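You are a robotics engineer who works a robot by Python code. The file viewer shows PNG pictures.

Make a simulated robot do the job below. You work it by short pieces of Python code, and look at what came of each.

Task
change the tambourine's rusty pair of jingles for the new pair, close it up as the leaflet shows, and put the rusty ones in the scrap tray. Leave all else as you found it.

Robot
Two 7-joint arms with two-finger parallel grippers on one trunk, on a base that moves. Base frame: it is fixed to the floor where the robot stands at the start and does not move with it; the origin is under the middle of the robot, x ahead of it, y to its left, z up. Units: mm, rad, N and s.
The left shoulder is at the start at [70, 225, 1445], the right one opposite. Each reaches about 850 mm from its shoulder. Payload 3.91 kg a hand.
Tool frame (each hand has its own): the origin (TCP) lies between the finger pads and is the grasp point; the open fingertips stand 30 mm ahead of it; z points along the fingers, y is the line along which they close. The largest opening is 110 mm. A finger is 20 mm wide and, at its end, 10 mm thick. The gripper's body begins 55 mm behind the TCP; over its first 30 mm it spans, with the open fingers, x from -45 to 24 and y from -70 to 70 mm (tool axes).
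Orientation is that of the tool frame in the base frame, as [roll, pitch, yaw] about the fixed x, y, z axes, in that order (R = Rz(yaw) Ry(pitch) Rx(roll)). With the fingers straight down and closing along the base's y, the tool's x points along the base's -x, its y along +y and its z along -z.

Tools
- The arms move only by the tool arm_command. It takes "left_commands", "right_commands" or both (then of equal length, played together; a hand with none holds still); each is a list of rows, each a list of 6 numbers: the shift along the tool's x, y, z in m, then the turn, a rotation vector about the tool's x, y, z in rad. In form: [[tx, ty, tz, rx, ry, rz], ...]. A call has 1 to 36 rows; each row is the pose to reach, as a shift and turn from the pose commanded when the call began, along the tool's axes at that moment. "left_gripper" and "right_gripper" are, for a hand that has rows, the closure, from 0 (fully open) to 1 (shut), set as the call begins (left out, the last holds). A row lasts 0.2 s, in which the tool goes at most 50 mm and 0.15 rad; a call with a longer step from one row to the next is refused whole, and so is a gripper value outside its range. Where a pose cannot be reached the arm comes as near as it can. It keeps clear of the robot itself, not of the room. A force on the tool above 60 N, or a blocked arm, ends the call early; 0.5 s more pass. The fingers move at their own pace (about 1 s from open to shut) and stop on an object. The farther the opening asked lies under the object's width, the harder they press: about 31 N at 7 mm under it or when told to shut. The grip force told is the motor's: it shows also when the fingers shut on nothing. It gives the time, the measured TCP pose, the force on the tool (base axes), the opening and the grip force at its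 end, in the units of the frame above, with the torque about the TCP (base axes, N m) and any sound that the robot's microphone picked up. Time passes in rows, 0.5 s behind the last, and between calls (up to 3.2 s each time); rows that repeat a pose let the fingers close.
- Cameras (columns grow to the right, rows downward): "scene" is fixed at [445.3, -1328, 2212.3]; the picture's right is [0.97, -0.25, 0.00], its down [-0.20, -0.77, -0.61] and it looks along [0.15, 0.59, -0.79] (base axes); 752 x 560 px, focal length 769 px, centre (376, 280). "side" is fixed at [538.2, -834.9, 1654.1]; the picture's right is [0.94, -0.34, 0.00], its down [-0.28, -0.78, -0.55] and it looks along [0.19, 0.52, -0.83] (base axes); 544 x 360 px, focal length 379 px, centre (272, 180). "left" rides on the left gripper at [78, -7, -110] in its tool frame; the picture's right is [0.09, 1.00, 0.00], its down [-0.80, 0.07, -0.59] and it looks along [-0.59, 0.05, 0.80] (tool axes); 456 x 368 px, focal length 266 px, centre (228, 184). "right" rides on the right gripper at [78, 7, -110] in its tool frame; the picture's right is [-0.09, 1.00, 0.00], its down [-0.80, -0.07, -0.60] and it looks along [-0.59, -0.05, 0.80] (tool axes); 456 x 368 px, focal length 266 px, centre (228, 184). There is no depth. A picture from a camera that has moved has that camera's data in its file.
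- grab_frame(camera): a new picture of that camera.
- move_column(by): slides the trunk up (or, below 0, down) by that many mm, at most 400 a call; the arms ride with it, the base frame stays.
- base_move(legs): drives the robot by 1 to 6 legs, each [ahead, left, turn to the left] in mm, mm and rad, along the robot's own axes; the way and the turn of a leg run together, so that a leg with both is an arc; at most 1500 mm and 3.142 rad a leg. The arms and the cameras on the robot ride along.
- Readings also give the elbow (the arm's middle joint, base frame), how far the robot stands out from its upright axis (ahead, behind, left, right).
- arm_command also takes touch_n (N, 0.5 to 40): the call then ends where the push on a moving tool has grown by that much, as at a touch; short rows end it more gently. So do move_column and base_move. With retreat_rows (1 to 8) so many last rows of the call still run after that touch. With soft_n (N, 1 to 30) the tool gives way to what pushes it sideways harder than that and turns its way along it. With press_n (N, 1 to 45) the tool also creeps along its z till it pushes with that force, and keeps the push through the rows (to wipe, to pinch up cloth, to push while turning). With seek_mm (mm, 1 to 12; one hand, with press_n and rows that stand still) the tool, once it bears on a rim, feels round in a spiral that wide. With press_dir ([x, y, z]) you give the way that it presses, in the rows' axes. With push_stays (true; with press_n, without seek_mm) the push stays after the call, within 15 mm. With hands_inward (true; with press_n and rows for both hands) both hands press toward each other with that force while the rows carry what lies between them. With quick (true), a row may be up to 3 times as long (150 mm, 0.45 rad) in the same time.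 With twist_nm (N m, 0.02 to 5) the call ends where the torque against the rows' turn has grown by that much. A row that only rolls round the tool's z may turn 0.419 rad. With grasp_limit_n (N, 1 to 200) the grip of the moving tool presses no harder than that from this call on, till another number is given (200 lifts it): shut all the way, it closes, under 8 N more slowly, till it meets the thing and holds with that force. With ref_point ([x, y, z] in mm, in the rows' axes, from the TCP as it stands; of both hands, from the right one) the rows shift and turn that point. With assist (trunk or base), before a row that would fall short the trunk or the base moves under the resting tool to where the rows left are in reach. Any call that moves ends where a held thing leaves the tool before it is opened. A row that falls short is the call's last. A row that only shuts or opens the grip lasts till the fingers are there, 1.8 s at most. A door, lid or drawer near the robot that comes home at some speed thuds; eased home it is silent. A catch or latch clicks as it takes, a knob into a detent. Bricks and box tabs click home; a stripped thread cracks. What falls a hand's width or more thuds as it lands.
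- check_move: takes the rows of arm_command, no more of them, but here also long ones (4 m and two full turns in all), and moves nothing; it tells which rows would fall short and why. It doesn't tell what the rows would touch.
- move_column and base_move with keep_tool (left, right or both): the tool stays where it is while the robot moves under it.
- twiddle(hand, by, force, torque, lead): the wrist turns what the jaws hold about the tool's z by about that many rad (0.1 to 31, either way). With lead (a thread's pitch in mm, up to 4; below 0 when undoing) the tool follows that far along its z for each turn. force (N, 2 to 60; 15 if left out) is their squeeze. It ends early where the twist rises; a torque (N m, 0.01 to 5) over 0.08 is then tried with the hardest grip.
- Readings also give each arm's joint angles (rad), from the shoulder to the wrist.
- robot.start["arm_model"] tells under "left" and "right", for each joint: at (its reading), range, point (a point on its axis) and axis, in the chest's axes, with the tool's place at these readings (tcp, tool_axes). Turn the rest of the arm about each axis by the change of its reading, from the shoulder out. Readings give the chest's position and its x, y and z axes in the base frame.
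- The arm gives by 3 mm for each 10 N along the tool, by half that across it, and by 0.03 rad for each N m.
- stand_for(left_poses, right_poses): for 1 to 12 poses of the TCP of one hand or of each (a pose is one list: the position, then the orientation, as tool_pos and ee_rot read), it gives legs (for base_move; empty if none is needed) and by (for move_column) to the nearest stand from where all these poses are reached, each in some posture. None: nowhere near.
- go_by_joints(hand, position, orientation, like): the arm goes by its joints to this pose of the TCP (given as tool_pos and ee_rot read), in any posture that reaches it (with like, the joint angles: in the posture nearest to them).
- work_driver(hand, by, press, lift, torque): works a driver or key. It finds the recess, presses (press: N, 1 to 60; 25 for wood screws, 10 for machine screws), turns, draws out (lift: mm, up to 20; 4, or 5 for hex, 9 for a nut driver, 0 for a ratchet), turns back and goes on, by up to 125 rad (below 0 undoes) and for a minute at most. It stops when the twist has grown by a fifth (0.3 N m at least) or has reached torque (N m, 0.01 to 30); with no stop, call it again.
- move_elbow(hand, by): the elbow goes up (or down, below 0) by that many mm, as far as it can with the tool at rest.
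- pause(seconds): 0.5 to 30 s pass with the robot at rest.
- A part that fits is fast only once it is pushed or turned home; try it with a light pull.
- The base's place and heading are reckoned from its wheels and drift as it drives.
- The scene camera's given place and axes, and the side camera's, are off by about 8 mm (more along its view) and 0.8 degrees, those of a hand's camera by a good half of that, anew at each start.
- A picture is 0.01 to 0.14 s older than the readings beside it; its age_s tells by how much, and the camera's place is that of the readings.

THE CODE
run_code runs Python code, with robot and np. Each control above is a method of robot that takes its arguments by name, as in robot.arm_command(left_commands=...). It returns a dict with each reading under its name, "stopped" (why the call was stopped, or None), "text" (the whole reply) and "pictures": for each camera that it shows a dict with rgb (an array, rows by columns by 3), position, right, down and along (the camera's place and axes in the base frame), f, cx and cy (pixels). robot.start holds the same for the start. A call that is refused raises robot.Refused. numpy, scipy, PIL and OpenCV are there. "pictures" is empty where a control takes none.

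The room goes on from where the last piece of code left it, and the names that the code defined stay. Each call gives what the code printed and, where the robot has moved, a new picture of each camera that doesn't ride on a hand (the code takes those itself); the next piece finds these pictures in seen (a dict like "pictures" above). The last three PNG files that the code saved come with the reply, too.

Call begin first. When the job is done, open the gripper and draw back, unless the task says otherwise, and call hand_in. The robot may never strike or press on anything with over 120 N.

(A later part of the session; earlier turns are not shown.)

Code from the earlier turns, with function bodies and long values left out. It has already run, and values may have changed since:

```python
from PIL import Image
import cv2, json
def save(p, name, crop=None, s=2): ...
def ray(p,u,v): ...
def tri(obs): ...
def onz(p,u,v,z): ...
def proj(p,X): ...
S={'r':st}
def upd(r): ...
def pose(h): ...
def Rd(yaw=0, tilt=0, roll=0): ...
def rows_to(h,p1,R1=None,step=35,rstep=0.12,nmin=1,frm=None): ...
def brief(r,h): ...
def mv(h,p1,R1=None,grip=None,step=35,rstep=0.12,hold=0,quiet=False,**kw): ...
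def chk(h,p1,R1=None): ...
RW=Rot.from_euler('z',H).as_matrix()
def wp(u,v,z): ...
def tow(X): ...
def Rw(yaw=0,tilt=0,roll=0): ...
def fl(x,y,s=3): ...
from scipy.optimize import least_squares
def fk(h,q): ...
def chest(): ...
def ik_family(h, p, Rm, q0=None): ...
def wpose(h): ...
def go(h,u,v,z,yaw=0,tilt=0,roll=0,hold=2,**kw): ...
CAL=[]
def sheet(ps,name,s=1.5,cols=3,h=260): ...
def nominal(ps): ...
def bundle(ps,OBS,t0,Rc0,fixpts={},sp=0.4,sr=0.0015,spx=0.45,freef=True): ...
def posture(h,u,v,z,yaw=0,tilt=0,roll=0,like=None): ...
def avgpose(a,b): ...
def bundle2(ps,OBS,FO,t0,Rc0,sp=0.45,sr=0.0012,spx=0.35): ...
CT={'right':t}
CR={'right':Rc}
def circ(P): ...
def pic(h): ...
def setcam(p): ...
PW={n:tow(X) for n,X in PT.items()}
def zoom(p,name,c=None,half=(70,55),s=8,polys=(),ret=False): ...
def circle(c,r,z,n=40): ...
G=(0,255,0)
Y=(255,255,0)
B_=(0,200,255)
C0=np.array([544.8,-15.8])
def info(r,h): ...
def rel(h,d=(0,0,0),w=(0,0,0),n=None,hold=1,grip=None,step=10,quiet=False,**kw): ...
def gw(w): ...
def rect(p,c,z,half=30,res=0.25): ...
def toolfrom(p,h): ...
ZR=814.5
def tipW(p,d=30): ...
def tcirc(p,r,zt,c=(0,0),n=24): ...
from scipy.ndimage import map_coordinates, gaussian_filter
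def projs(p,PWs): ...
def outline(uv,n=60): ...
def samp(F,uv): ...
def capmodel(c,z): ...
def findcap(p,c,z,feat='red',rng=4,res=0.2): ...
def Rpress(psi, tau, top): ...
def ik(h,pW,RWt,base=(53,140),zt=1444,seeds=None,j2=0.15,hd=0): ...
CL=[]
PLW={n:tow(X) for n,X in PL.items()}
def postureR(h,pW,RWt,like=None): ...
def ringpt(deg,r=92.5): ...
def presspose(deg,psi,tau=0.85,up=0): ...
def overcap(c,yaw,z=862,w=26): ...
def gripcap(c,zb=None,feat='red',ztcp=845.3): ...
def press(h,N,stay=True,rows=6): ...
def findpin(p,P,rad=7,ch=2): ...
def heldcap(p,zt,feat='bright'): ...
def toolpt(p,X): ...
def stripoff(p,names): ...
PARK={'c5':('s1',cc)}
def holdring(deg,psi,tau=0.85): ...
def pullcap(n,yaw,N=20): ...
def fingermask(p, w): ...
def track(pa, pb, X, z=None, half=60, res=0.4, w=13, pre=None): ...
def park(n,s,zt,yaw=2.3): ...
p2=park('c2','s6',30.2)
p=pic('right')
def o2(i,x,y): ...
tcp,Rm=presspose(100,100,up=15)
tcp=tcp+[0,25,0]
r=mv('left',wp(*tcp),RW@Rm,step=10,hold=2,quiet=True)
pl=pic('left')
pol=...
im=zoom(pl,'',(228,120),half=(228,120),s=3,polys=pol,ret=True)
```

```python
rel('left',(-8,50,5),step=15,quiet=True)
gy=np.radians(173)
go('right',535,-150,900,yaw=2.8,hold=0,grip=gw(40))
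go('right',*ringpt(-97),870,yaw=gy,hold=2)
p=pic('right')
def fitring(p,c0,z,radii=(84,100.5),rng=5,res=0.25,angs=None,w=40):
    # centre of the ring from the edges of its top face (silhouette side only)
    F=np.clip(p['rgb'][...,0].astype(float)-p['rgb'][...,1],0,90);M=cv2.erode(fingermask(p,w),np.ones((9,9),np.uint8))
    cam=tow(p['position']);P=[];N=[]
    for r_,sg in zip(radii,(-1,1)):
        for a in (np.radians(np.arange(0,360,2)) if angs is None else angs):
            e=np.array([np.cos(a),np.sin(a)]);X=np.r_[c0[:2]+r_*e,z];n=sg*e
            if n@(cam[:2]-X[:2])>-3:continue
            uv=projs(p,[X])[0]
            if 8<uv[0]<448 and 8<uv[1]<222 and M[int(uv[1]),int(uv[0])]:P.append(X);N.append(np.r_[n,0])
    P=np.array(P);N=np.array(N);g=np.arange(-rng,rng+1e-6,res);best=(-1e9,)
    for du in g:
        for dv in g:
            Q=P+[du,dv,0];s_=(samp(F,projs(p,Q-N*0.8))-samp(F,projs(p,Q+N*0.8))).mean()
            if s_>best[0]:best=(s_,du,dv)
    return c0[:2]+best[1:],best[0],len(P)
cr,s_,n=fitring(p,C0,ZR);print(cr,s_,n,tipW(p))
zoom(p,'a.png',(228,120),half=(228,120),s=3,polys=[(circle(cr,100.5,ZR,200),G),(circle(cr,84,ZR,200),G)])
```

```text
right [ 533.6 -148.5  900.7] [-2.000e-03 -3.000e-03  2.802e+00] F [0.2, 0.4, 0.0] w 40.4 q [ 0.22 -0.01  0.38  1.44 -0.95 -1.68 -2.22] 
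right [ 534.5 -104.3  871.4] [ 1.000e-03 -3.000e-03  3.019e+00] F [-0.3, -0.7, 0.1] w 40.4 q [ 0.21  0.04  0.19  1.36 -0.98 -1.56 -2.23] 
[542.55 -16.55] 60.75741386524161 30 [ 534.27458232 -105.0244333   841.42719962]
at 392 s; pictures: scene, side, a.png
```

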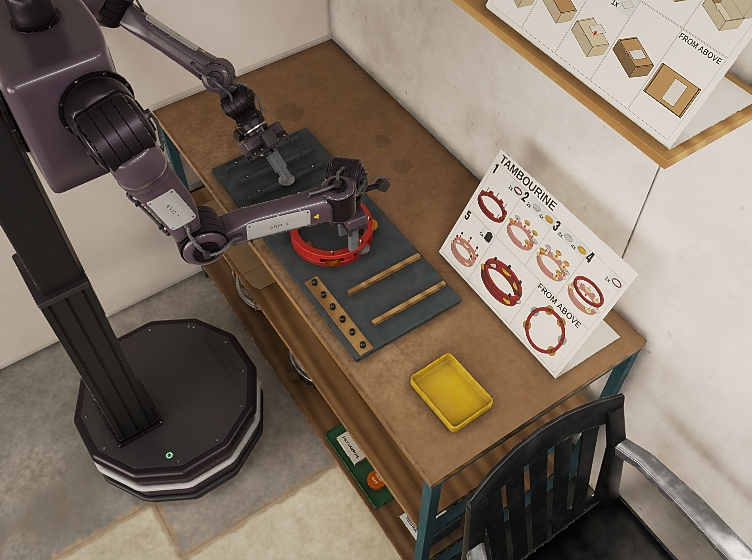

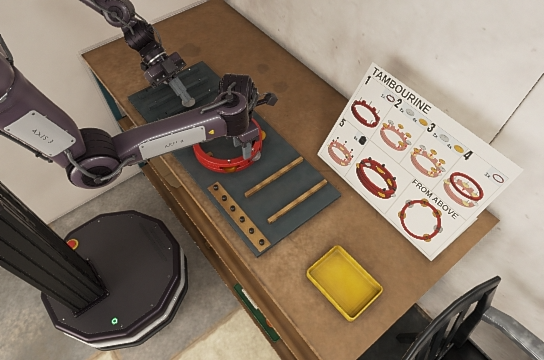

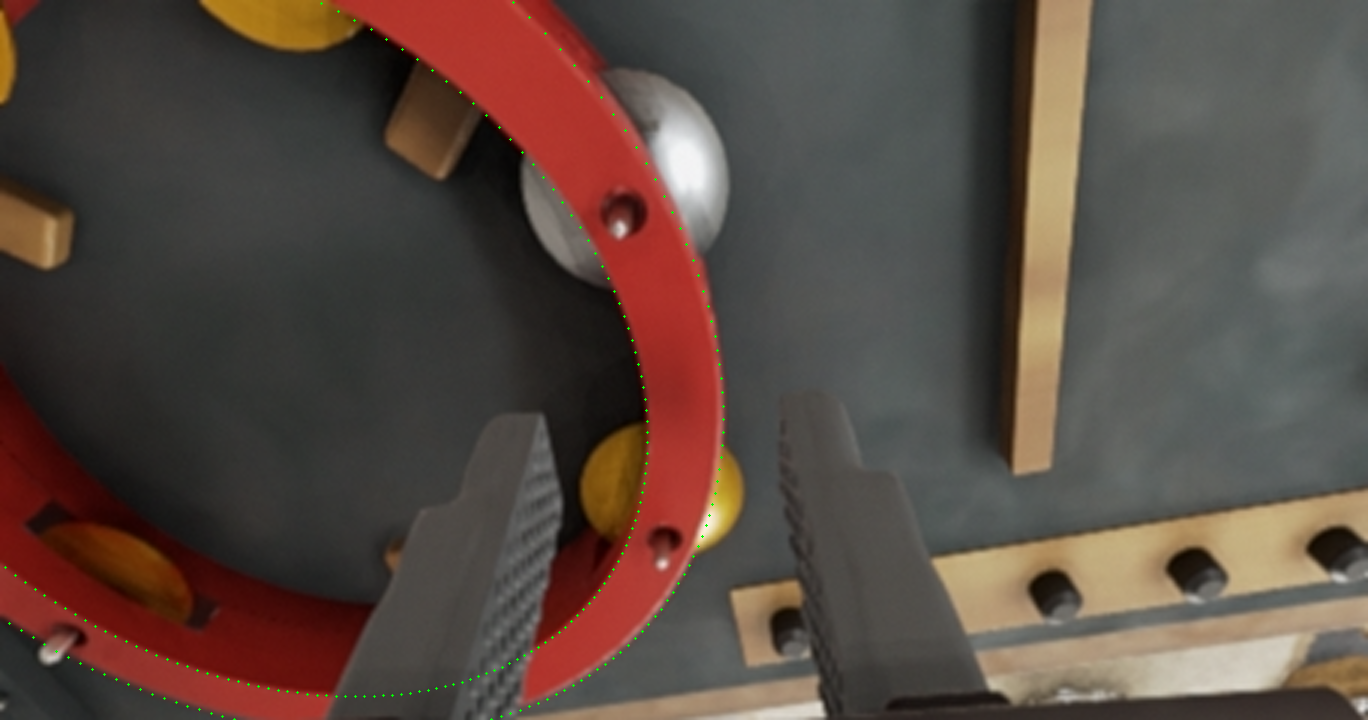

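```python
def ringgrip_pt(cr,deg=-97):return cr+92.1*np.array([np.cos(np.radians(deg)),np.sin(np.radians(deg))])
d=np.r_[ringgrip_pt(cr)-tipW(p)[:2],852-tow(p['tool'][0])[2]]
rel('right',d,step=6,grip=gw(32),quiet=True)
p=pic('right');cr,s_,n=fitring(p,cr,ZR,rng=3,w=32);d=np.r_[ringgrip_pt(cr)-tipW(p)[:2],835.3-tow(p['tool'][0])[2]];print(cr,s_,n,d)
rel('right',d,step=3,touch_n=4)
p=pic('right');cr,s_,n=fitring(p,cr,ZR,rng=3,w=32);d=np.r_[ringgrip_pt(cr)-tipW(p)[:2],835.3-tow(p['tool'][0])[2]];print(cr,s_,n,d)
if np.abs(d).max()>0.8:rel('right',d*0.8,n=1)
r=rel('right',grip=1.0,hold=2)
PRING0=pic('right');pl=pic('left')
save(PRING0['rgb'][:240],'a.png',s=2.5);save(pl['rgb'][:240][::-1,::-1],'b.png',s=2.5)
```

```text
[542.3 -17.8] 71.69145139058399 23 [ -0.09193205   2.41301232 -15.27333013]
r [ 532.7 -108.9  835.2] [5.000e-03 2.000e-03 3.018e+00] Fw [ 0.3 -0.2  0.3] M [-0.03  0.   -0.04] w 32.3 g 0.1 ['stops so far: 1']
[542.05 -17.05] 74.46597015761054 21 [-1.69494216  0.9873381  -0.31124503]
r [ 530.5 -108.7  834.2] [3.000e-03 2.000e-03 3.018e+00] Fw [ 0.2 -0.5  0. ] M [-0.01  0.    0.01] w 32.3 g 0.1 ['stops so far: 1']
r [ 530.9 -107.6  833.6] [3.000e-03 2.000e-03 3.018e+00] Fw [0.1 2.7 0.1] M [ 0.01 -0.06 -0.04] w 16.6 g 31.2 ['stops so far: 1']
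at 397 s; pictures: scene, side, a.png, b.png
```

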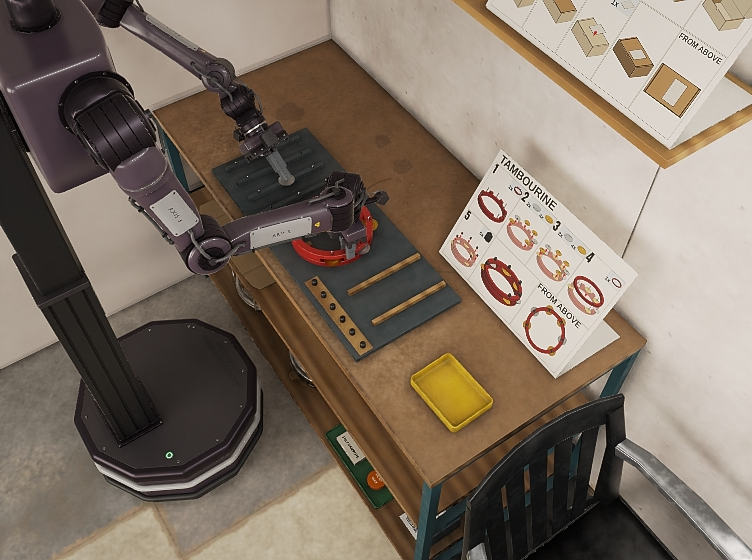

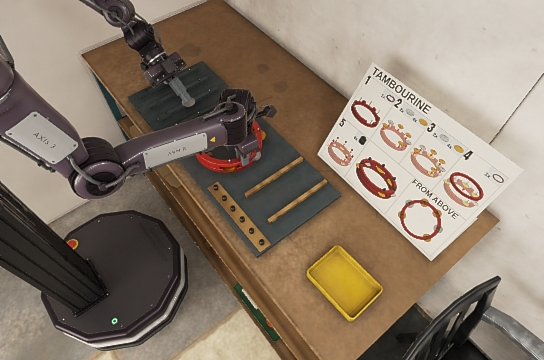

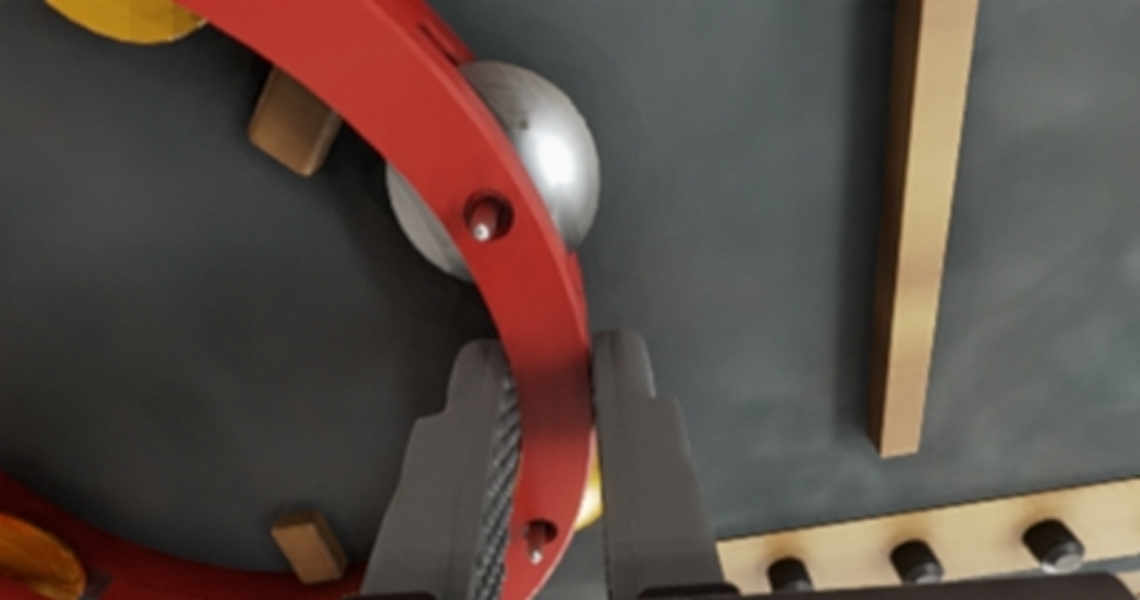

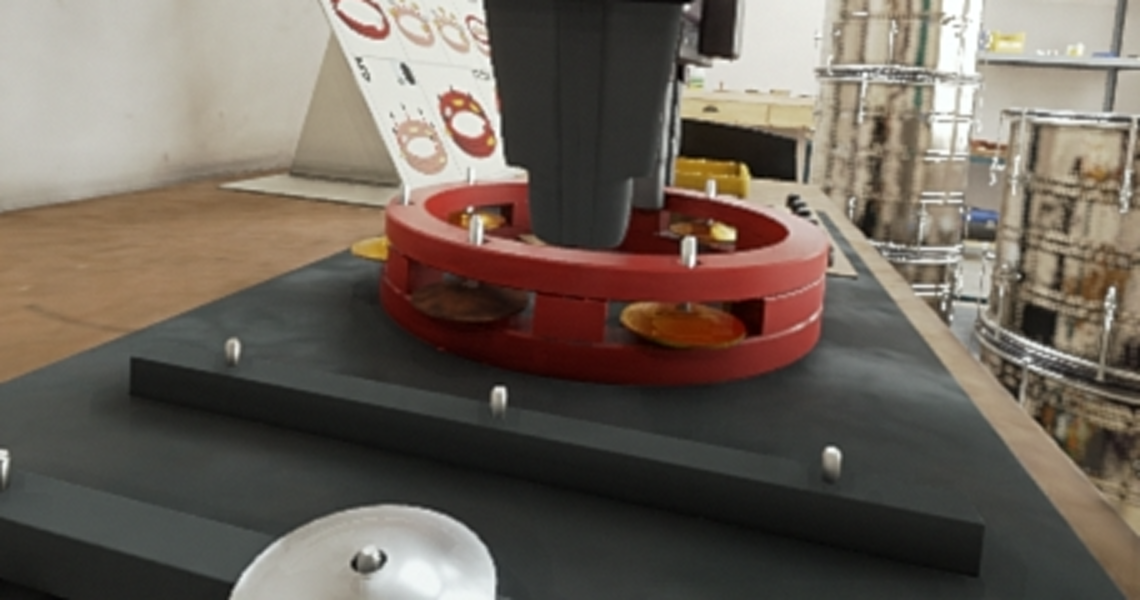

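```python
r=rel('right',(0,0.8,10),n=10,hold=1,touch_n=5)
r=upd(robot.pause(seconds=0.6));info(r,'right')
p=pic('right');pl=pic('left')
save(p['rgb'][:240],'a.png',s=2.5);save(pl['rgb'][:240][::-1,::-1],'b.png',(130,50,360,170),s=5)
```

```text
r [ 531.6 -108.   844.1] [7.000e-03 1.000e-03 3.018e+00] Fw [ 0.2  0.2 -1.3] M [-0.13  0.    0.02] w 16.6 g 31.2 ['stops so far: 1']
r [ 531.6 -108.   844. ] [7.000e-03 1.000e-03 3.018e+00] Fw [ 0.5  0.6 -2.2] M [-0.08 -0.02 -0.01] w 16.6 g 31.3 ['stops so far: 1']
at 400 s; pictures: scene, side, a.png, b.png
```

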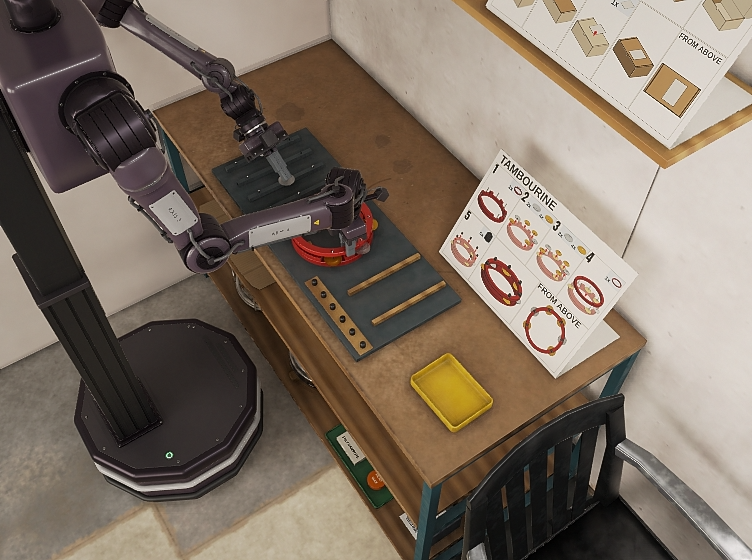

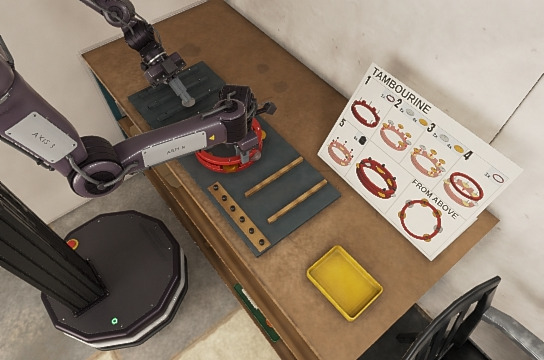

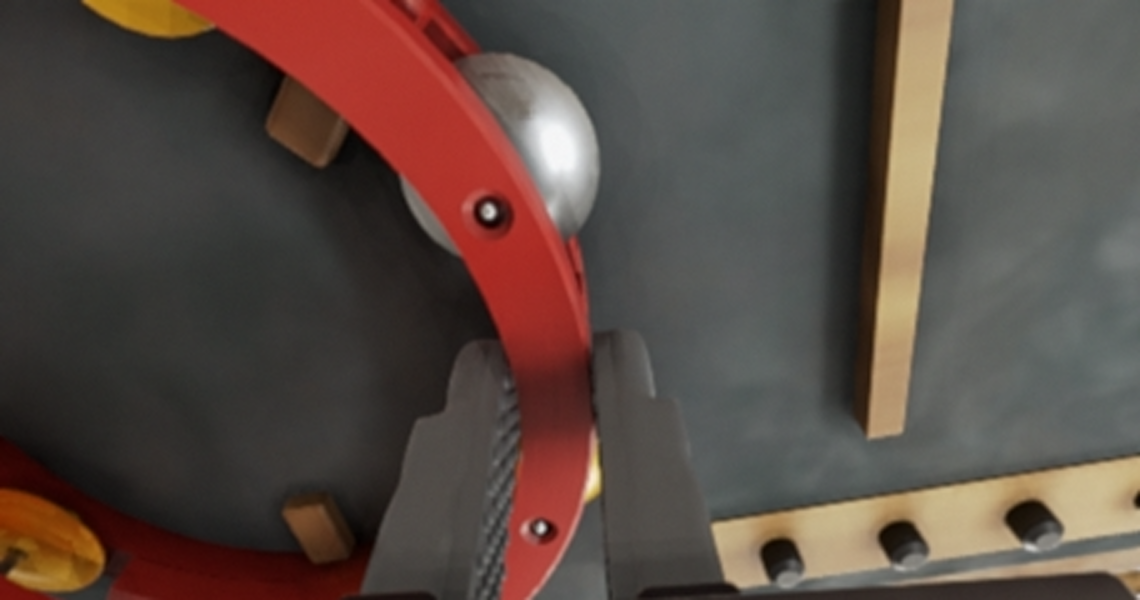

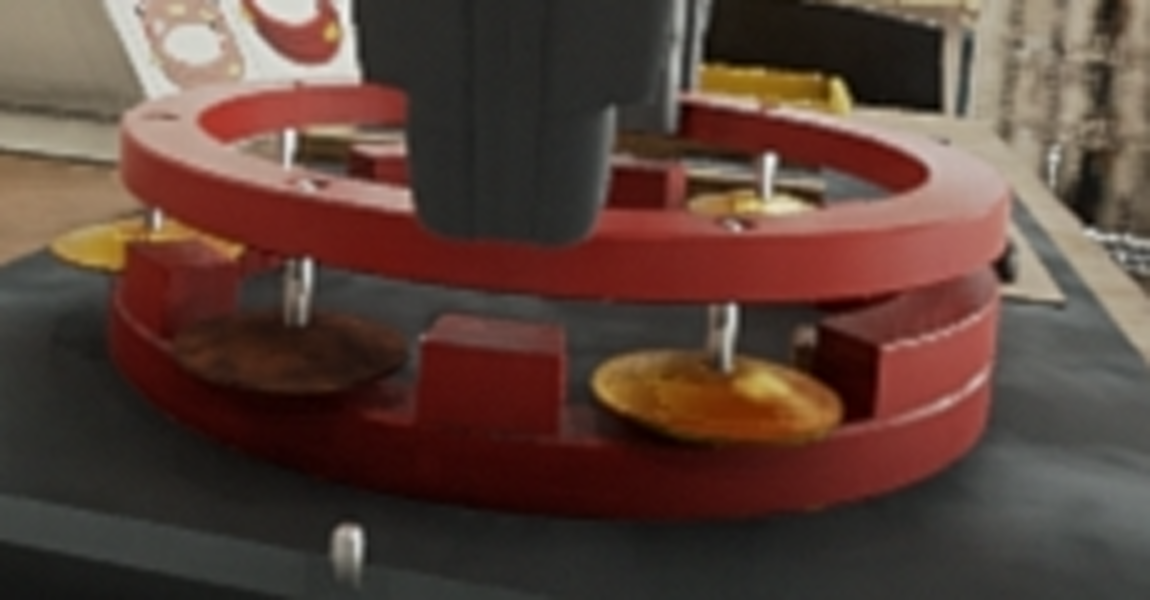

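```python
r=rel('right',(0,0,16),n=12,hold=1,touch_n=5)
PRING1=pic('right');pl=pic('left');PLR1=pl
r=rel('right',(0,0,20),n=5,hold=1)
save(PRING1['rgb'][:240],'a.png',s=2.5);save(pl['rgb'][:240][::-1,::-1],'b.png',(130,30,360,170),s=5)
chk('right',wp(565,-334,880),pose('right')[1])
```

```text
r [ 532.4 -108.4  859.4] [4.000e-03 3.000e-03 3.019e+00] Fw [ 0.  -0.2 -1.9] M [-0.09 -0.03 -0.01] w 16.6 g 31.6 ['stops so far: 1']
r [ 532.  -107.1  881. ] [4.000e-03 3.000e-03 3.019e+00] Fw [-0.1 -0.7 -1.6] M [-0.11 -0.    0.01] w 16.6 g 30.8 ['stops so far: 1']
every row is in reach
at 404 s; pictures: scene, side, a.png, b.png
```

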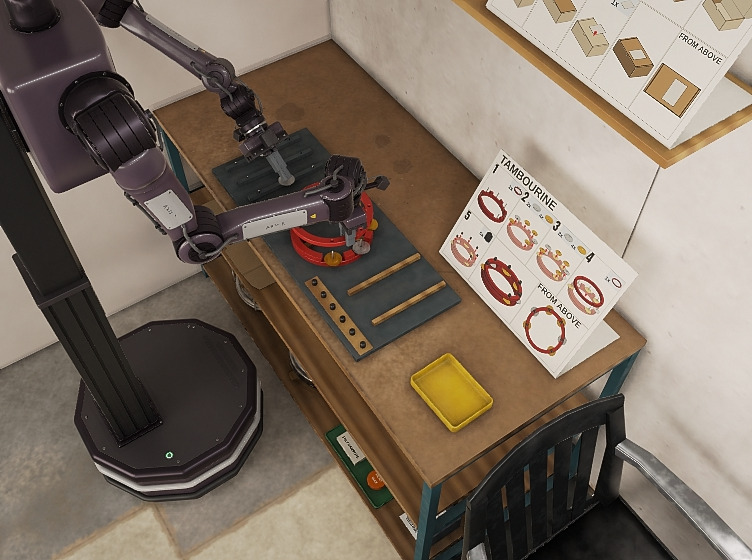

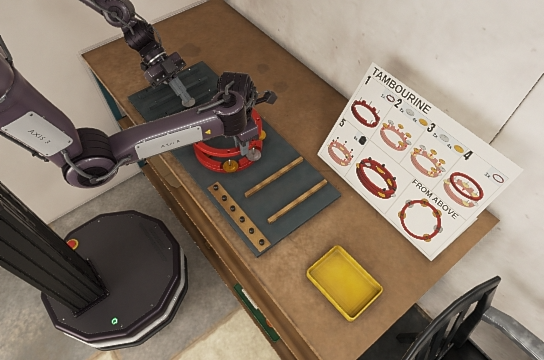

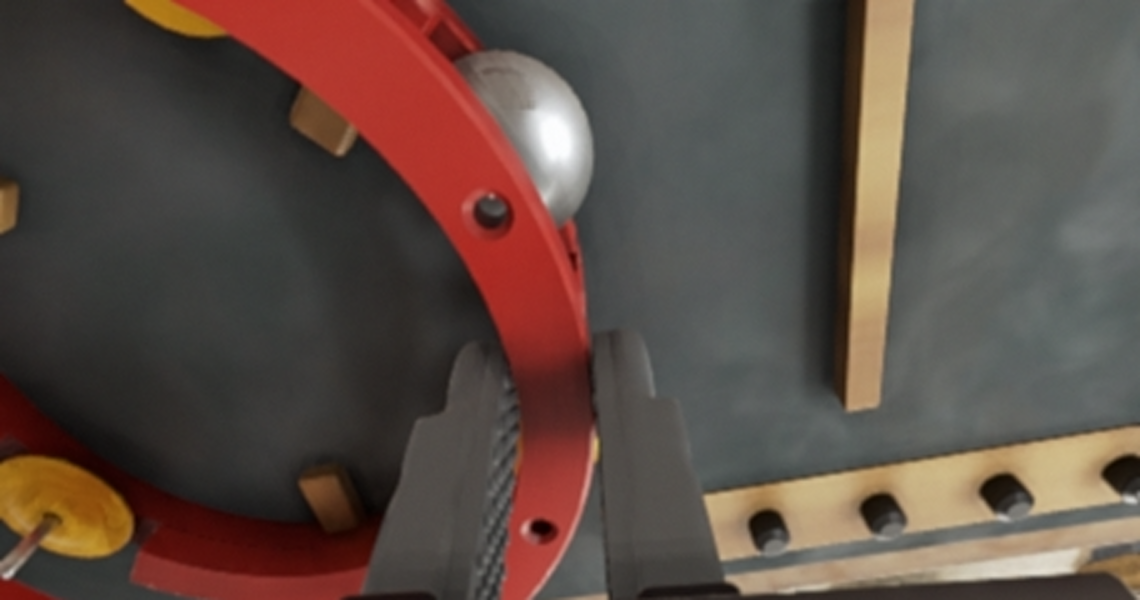

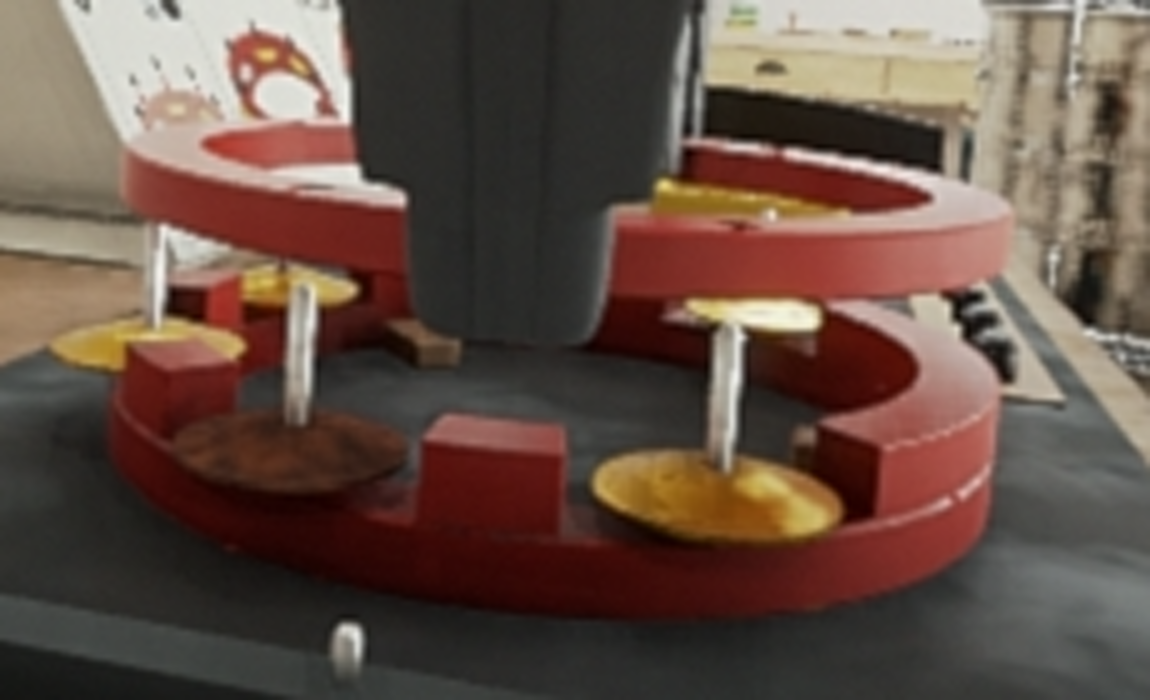

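```python
r=rel('right',(33,-227,0),step=18,hold=1)
r=rel('right',(0,0,-48),step=10,hold=1)
p=pic('right')
r=rel('right',(0,0,-20),n=16,hold=0,touch_n=3.5)
p2=pic('right');sheet([p,p2],'a.png',s=1.8,cols=2)
```

```text
r [ 564.  -335.8  879.8] [2.000e-03 3.000e-03 3.019e+00] Fw [-0.7  0.7 -2. ] M [-0.1   0.02  0.  ] w 16.3 g 30.9 ['stops so far: 1']
r [ 563.9 -334.   832.1] [2.000e-03 3.000e-03 3.019e+00] Fw [-0.8  0.2 -1. ] M [-0.14  0.07  0.01] w 16.3 g 30.9 ['stops so far: 1']
r [ 564.6 -333.9  818.4] [1.00e-03 1.00e-03 3.02e+00] Fw [-0.2 -0.8 -1.5] M [-0.09  0.02  0.  ] w 16.3 g 31.1 ['stops so far: 1', "stopped in row 14 (right hand): the force on the tool changed by as much as was asked; the commanded pose now lies on the row's line, as far along as the tool got"]
at 413 s; pictures: scene, side, a.png
```

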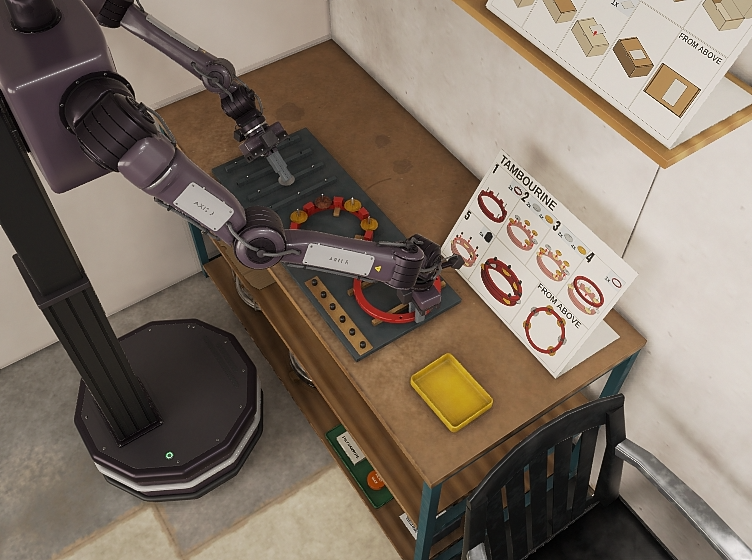

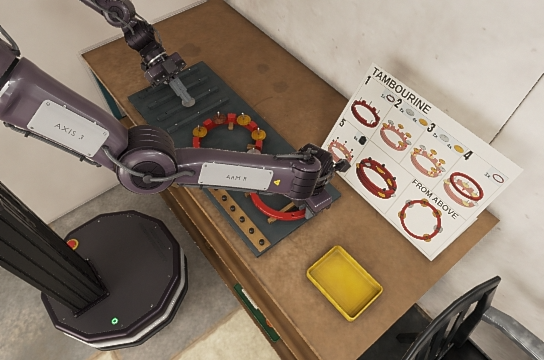

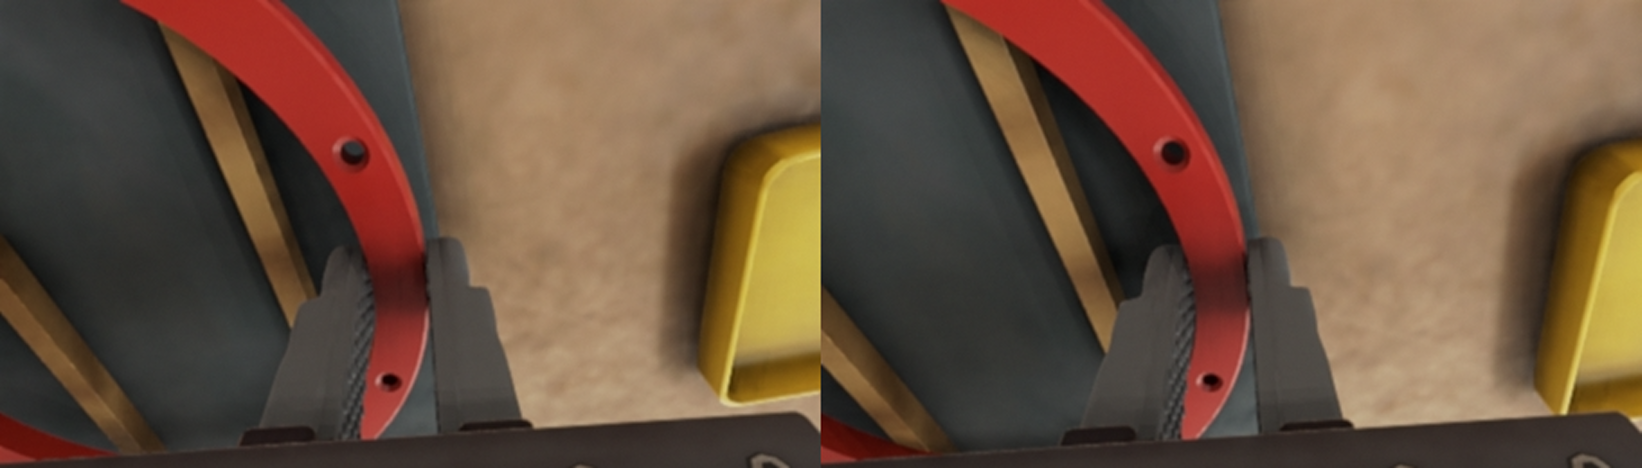

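```python
r=rel('right',(0,0,-0.8),n=1)
RAILPOSE=pose('right')
r=rel('right',grip=gw(34),hold=2)
r=rel('right',(0,0,45),step=8,quiet=True)
pr=pic('right')
go('right',520,-330,900,yaw=1.9,hold=0)
go('right',520,-330,900,yaw=1.0,hold=1)
pr2=pic('right')
rel('left',(-10,90,30),step=20,quiet=True)
go('right',560,-60,900,yaw=1.5,hold=0,grip=gw(70))
go('right',572,50,880,yaw=1.75,hold=2)
p=pic('right');sheet([pr,pr2],'a.png',s=1.8,cols=2);save(p['rgb'][:240],'b.png',s=3)
```

```text
r [ 564.5 -333.9  818.3] [-1.00e-03  1.00e-03  3.02e+00] Fw [0.6 0.7 1.1] M [ 0.01  0.01 -0.02] w 16.3 g 31.0 ['stops so far: 1']
r [ 563.1 -334.8  815.9] [-1.00e-03  0.00e+00  3.02e+00] Fw [-0.2  0.6 -0.1] M [-0.02  0.04 -0.03] w 33.8 g 0.1 ['stops so far: 1']
right [ 521.9 -327.2  900. ] [-0.005 -0.003  1.899] F [0.8, 0.5, 0.2] w 33.8 q [ 0.3   0.2   0.65  1.24 -0.78 -1.6  -1.79] 
right [ 520.2 -332.5  899.6] [0.007 0.008 0.995] F [-0.3, -0.2, -1.1] w 33.8 q [ 0.26  0.17  0.6   1.31 -0.37 -1.62 -1.25] 
right [560.3 -59.3 900.7] [-4.000e-03  1.000e-03  1.503e+00] F [-0.2, 0.0, -0.5] w 69.9 q [ 0.21 -0.02  0.04  1.43 -0.44 -1.64 -1.1 ] 
right [569.5  50.  877.6] [-1.000e-03  5.000e-03  1.751e+00] F [-0.5, -1.0, -0.1] w 69.9 q [ 0.32 -0.06 -0.23  1.23 -0.44 -1.55 -1.08]
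at 427 s; pictures: scene, side, a.png, b.png
```

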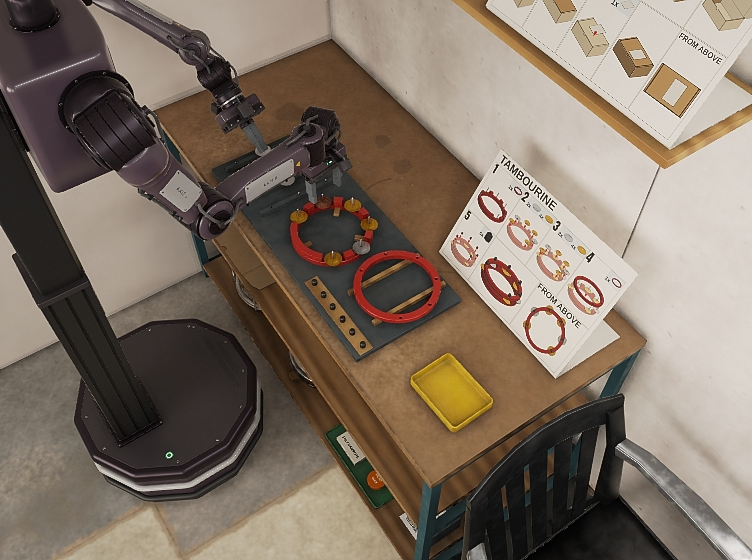

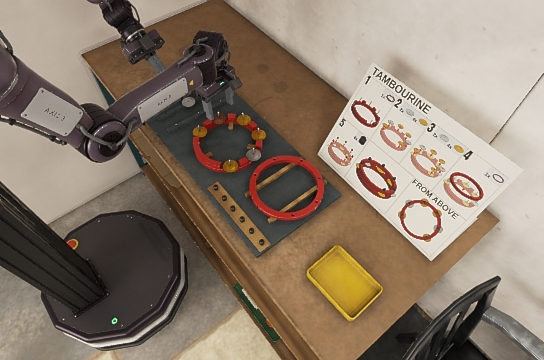

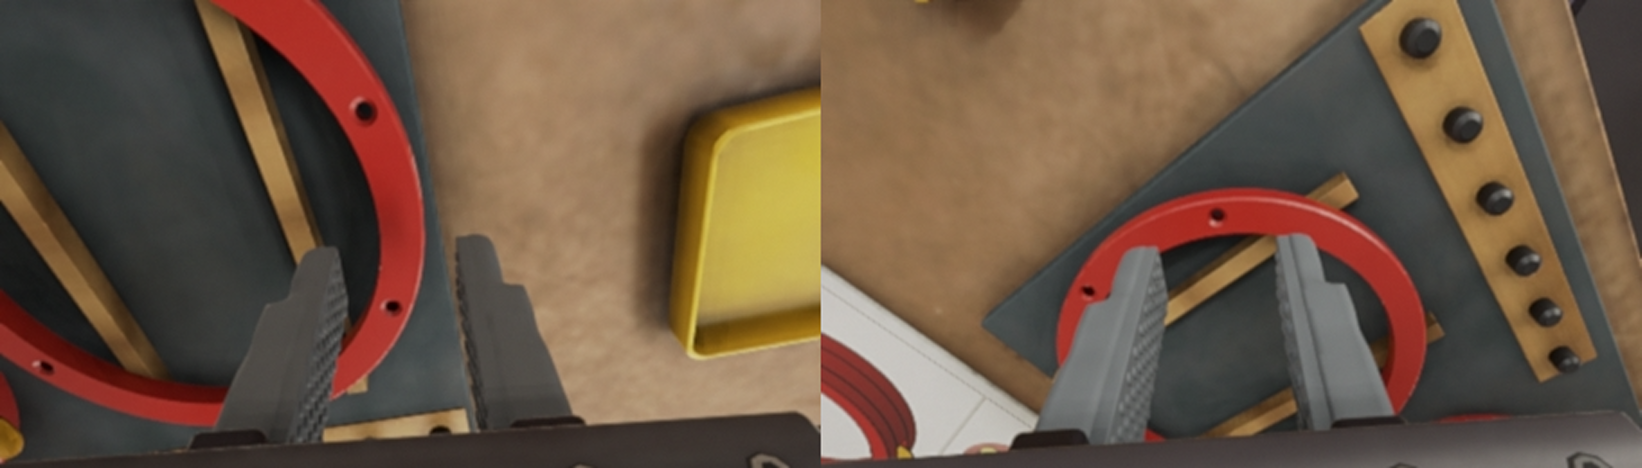

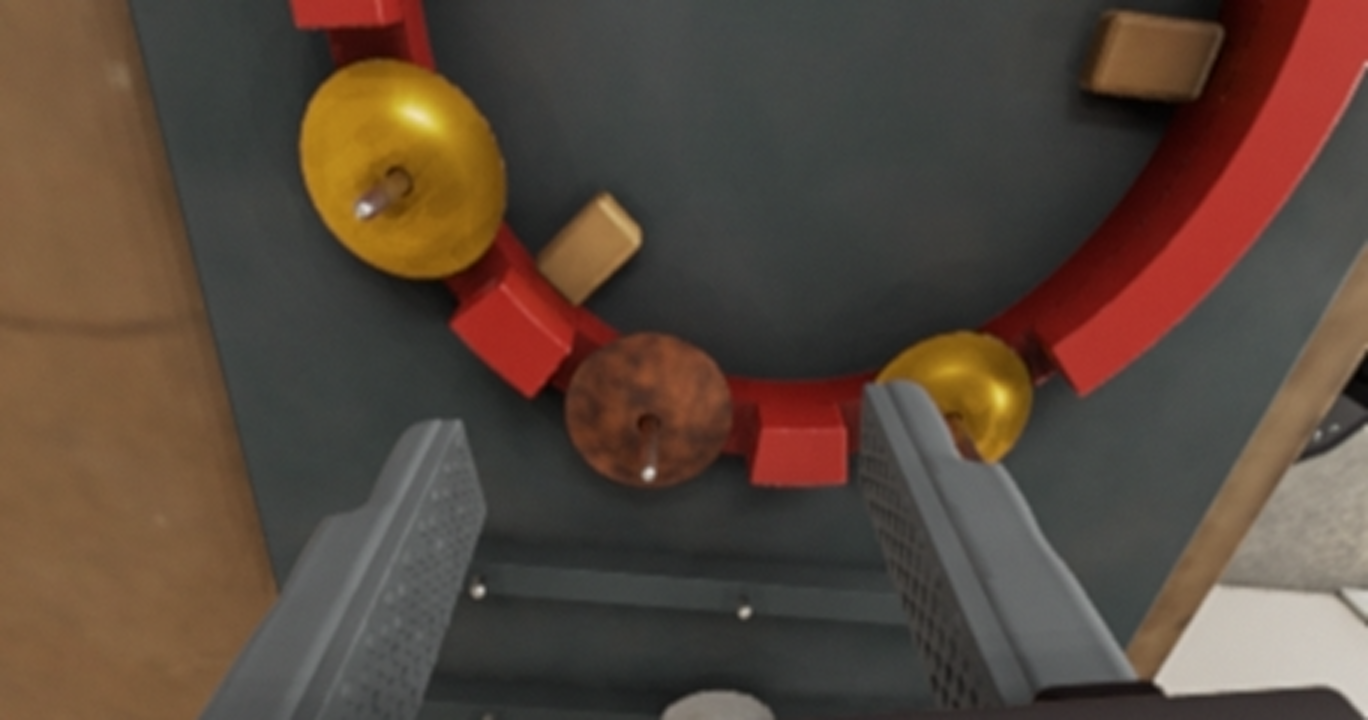

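```python
pj1=p
go('right',573,70,870,yaw=2.81,hold=2)
pj2=pic('right')
def fitdisc(ps,c,z,r=21,feat=None,free=(1,1,1,1),w=None,verbose=False):
    # rim circle from edges; returns centre u,v,z and radius
    x=np.array([c[0],c[1],z,r],float);free=np.array(free,bool)
    an=np.linspace(0,2*np.pi,72,endpoint=False);E=np.c_[np.cos(an),np.sin(an),0*an]
    for it,span in enumerate((5,3,2)):
        obs=[]
        for p in ps:
            F=gaussian_filter(feat(p['rgb'].astype(float)),0.5);M=np.ones(F.shape,bool)
            if w is not None:M=fingers_only(p,w)
            uv=projs(p,x[:3]+x[3]*E);t=np.roll(uv,-1,0)-np.roll(uv,1,0);n=np.c_[t[:,1],-t[:,0]];n/=np.linalg.norm(n,axis=1)[:,None]
            if ((uv-uv.mean(0))*n).sum()<0:n=-n
            ss=np.arange(-span,span+.01,0.1)
            for k in range(len(an)):
                if not(4<uv[k,0]<452 and 4<uv[k,1]<228) or not M[int(uv[k,1]),int(uv[k,0])]:continue
                g=samp(F,uv[k]+(ss[:,None]-0.8)*n[k])-samp(F,uv[k]+(ss[:,None]+0.8)*n[k]);j=g.argmax()
                if g[j]>8 and 0<j<len(ss)-1:obs.append((p,k,uv[k]+ss[j]*n[k],n[k]))
        def f(y):
            xx=x.copy();xx[free]=y;UV={id(p):projs(p,xx[:3]+xx[3]*E) for p in ps}
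            return np.array([(UV[id(p)][k]-q)@n for p,k,q,n in obs])
        s=least_squares(f,x[free],loss='cauchy',f_scale=0.4);x[free]=s.x
    return x,len(obs),np.median(np.abs(s.fun))
def fingers_only(p,w):
    m=np.ones(p['rgb'].shape[:2],np.uint8);h=p['h']
    for sg in(-1,1):
        pts=np.array([[x,sg*(w/2+y),z] for x in(-11,11) for y,z in((-0.5,31),(12,31),(-0.5,-55),(25,-55),(18,12))])
        q=(pts-CT[h])@CR[h];uv=q[:,:2]/q[:,2:]*p['f']+[228,184]
        cv2.fillConvexPoly(m,cv2.convexHull(np.round(uv).astype(np.int32)),0)
    return cv2.erode(m,np.ones((5,5),np.uint8))>0
fbright=lambda im:np.clip(im.mean(2),0,130)
frust=lambda im:np.clip(im[...,0]-im[...,2],-10,35)*2
print('j2',fitdisc(CL,PLW['k2m'],786,21,fbright,w=110))
print('j1',fitdisc(CL,PLW['k4m'],790,21,fbright,w=110))
xr,n,e=fitdisc([pj1,pj2],(573,71.5),794,21,frust,w=70);print('rust',xr,n,e)
for p in(pj1,pj2):print(findpin(p,(573,71.5,822.5),rad=6))
print('tip',tow(tri([(pj1,*findpin(pj1,(573,71.5,822.5),rad=6)[2]),(pj2,*findpin(pj2,(573,71.5,822.5),rad=6)[2])])[0]))
zoom(pj2,'a.png',(222,120),half=(110,90),s=5,polys=[(circle(xr,xr[3],xr[2],60),G)])
```

```text
right [573.4  67.8 869.9] [-3.000e-03 -2.000e-03  2.808e+00] F [0.0, 0.0, -0.2] w 69.9 q [ 0.44 -0.03 -0.28  1.06 -0.84 -1.45 -1.7 ] 
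j2 (array([542.18229947, 196.75863848, 786.83870403,  21.20898185]), 395, np.float64(0.2954979623023511))
j1 (array([543.75392549, 319.82015699, 790.67650699,  21.2107148 ]), 378, np.float64(0.20386584368368627))
rust [573.77321134  69.4001242  796.74962771  21.51188229] 104 0.3121653813476085
(array([572.52095379,  71.06968755, 822.5       ]), np.float64(138.09850378917355), array([216.40650526, 157.75799771]))
(array([572.17141005,  69.26627957, 822.5       ]), np.float64(135.9305500403803), array([221.31122815, 138.57676078]))
tip [572.83791098  69.14230068 824.9       ]
at 429 s; pictures: scene, side, a.png
```

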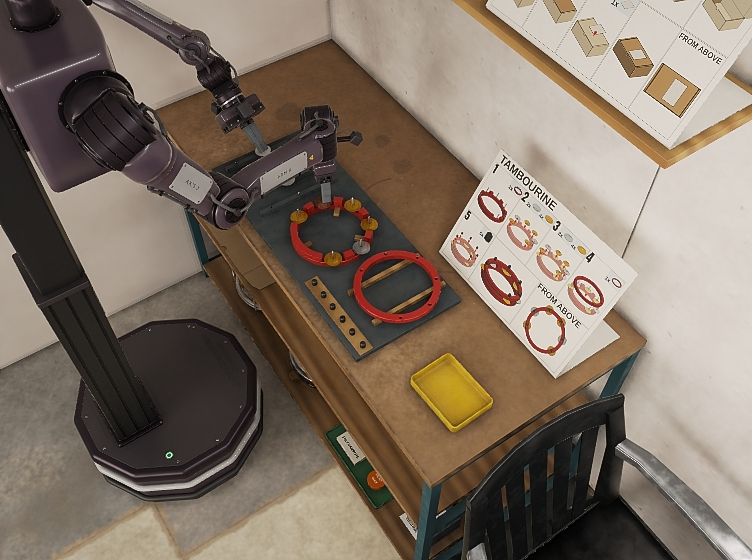

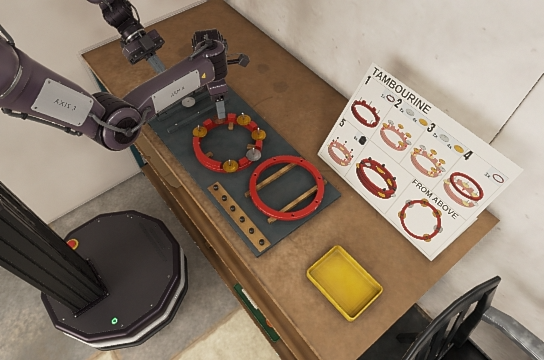

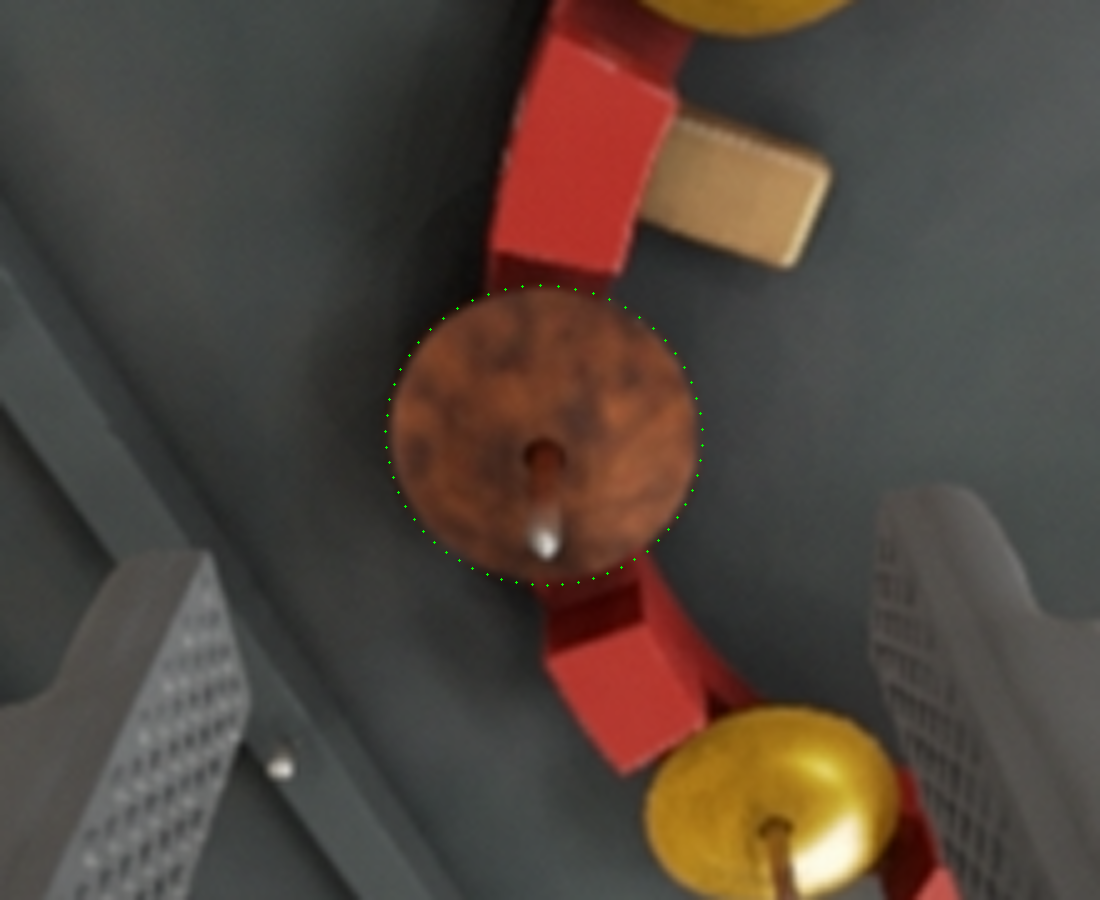

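```python
def overdisc(h,c,zrim,feat,ztcp,w=54,zmid=None):
    for it,zt in enumerate((zmid,ztcp,ztcp)):
        if zt is None:continue
        p=pic(h);x,n,e=fitdisc([p],c,zrim,21.15,feat,free=(1,1,0,0),w=S['r'][h+'_width']);c=x[:2]
        d=np.r_[c-tipW(p,24)[:2],zt-tow(p['tool'][0])[2]];print('disc',c.round(1),n,round(e,2),'d',d.round(1))
        assert np.abs(d[:2]).max()<8 and n>20
        if it==2 and np.abs(d).max()<0.7:break
        r=rel(h,d*(0.8 if it==2 else 1),step=4,grip=gw(w),quiet=True,touch_n=4,hold=1);assert not r['stopped']
    return c
tcp,Rm=presspose(100,125,up=10);tcp=tcp+[-35,45,0]
r=mv('left',wp(*tcp),RW@Rm,step=15,hold=1,quiet=True);info(r,'left')
c=overdisc('right',xr[:2],795,frust,817.5,zmid=840)
pl=pic('left');save(pl['rgb'][:240][::-1,::-1],'b.png',s=3)
r=rel('right',grip=1.0,hold=4,grasp_limit_n=20)
p=pic('right');zoom(p,'a.png',(222,140),half=(80,60),s=6)
```

```text
l [485.3 131.7 850.4] [-0.004 -0.85  -0.957] Fw [-0.  -0.3  0.3] M [ 0.01 -0.03  0.01] w 0.0 g 23.4 ['stops so far: 1']
disc [574.9  70.4] 54 0.3 d [ -0.9   2.1 -28.7]
disc [574.   70.5] 54 0.4 d [ -1.1  -0.7 -25.4]
disc [574.3  70.2] 50 0.2 d [1.5 0.1 2.6]
r [575.1  70.7 817.1] [-1.000e-03 -4.000e-03  2.806e+00] Fw [-0.6  0.7  0.3] M [ 0.01  0.04 -0.01] w 40.8 g 18.3 ['stops so far: 1']
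at 438 s; pictures: scene, side, b.png, a.png
```

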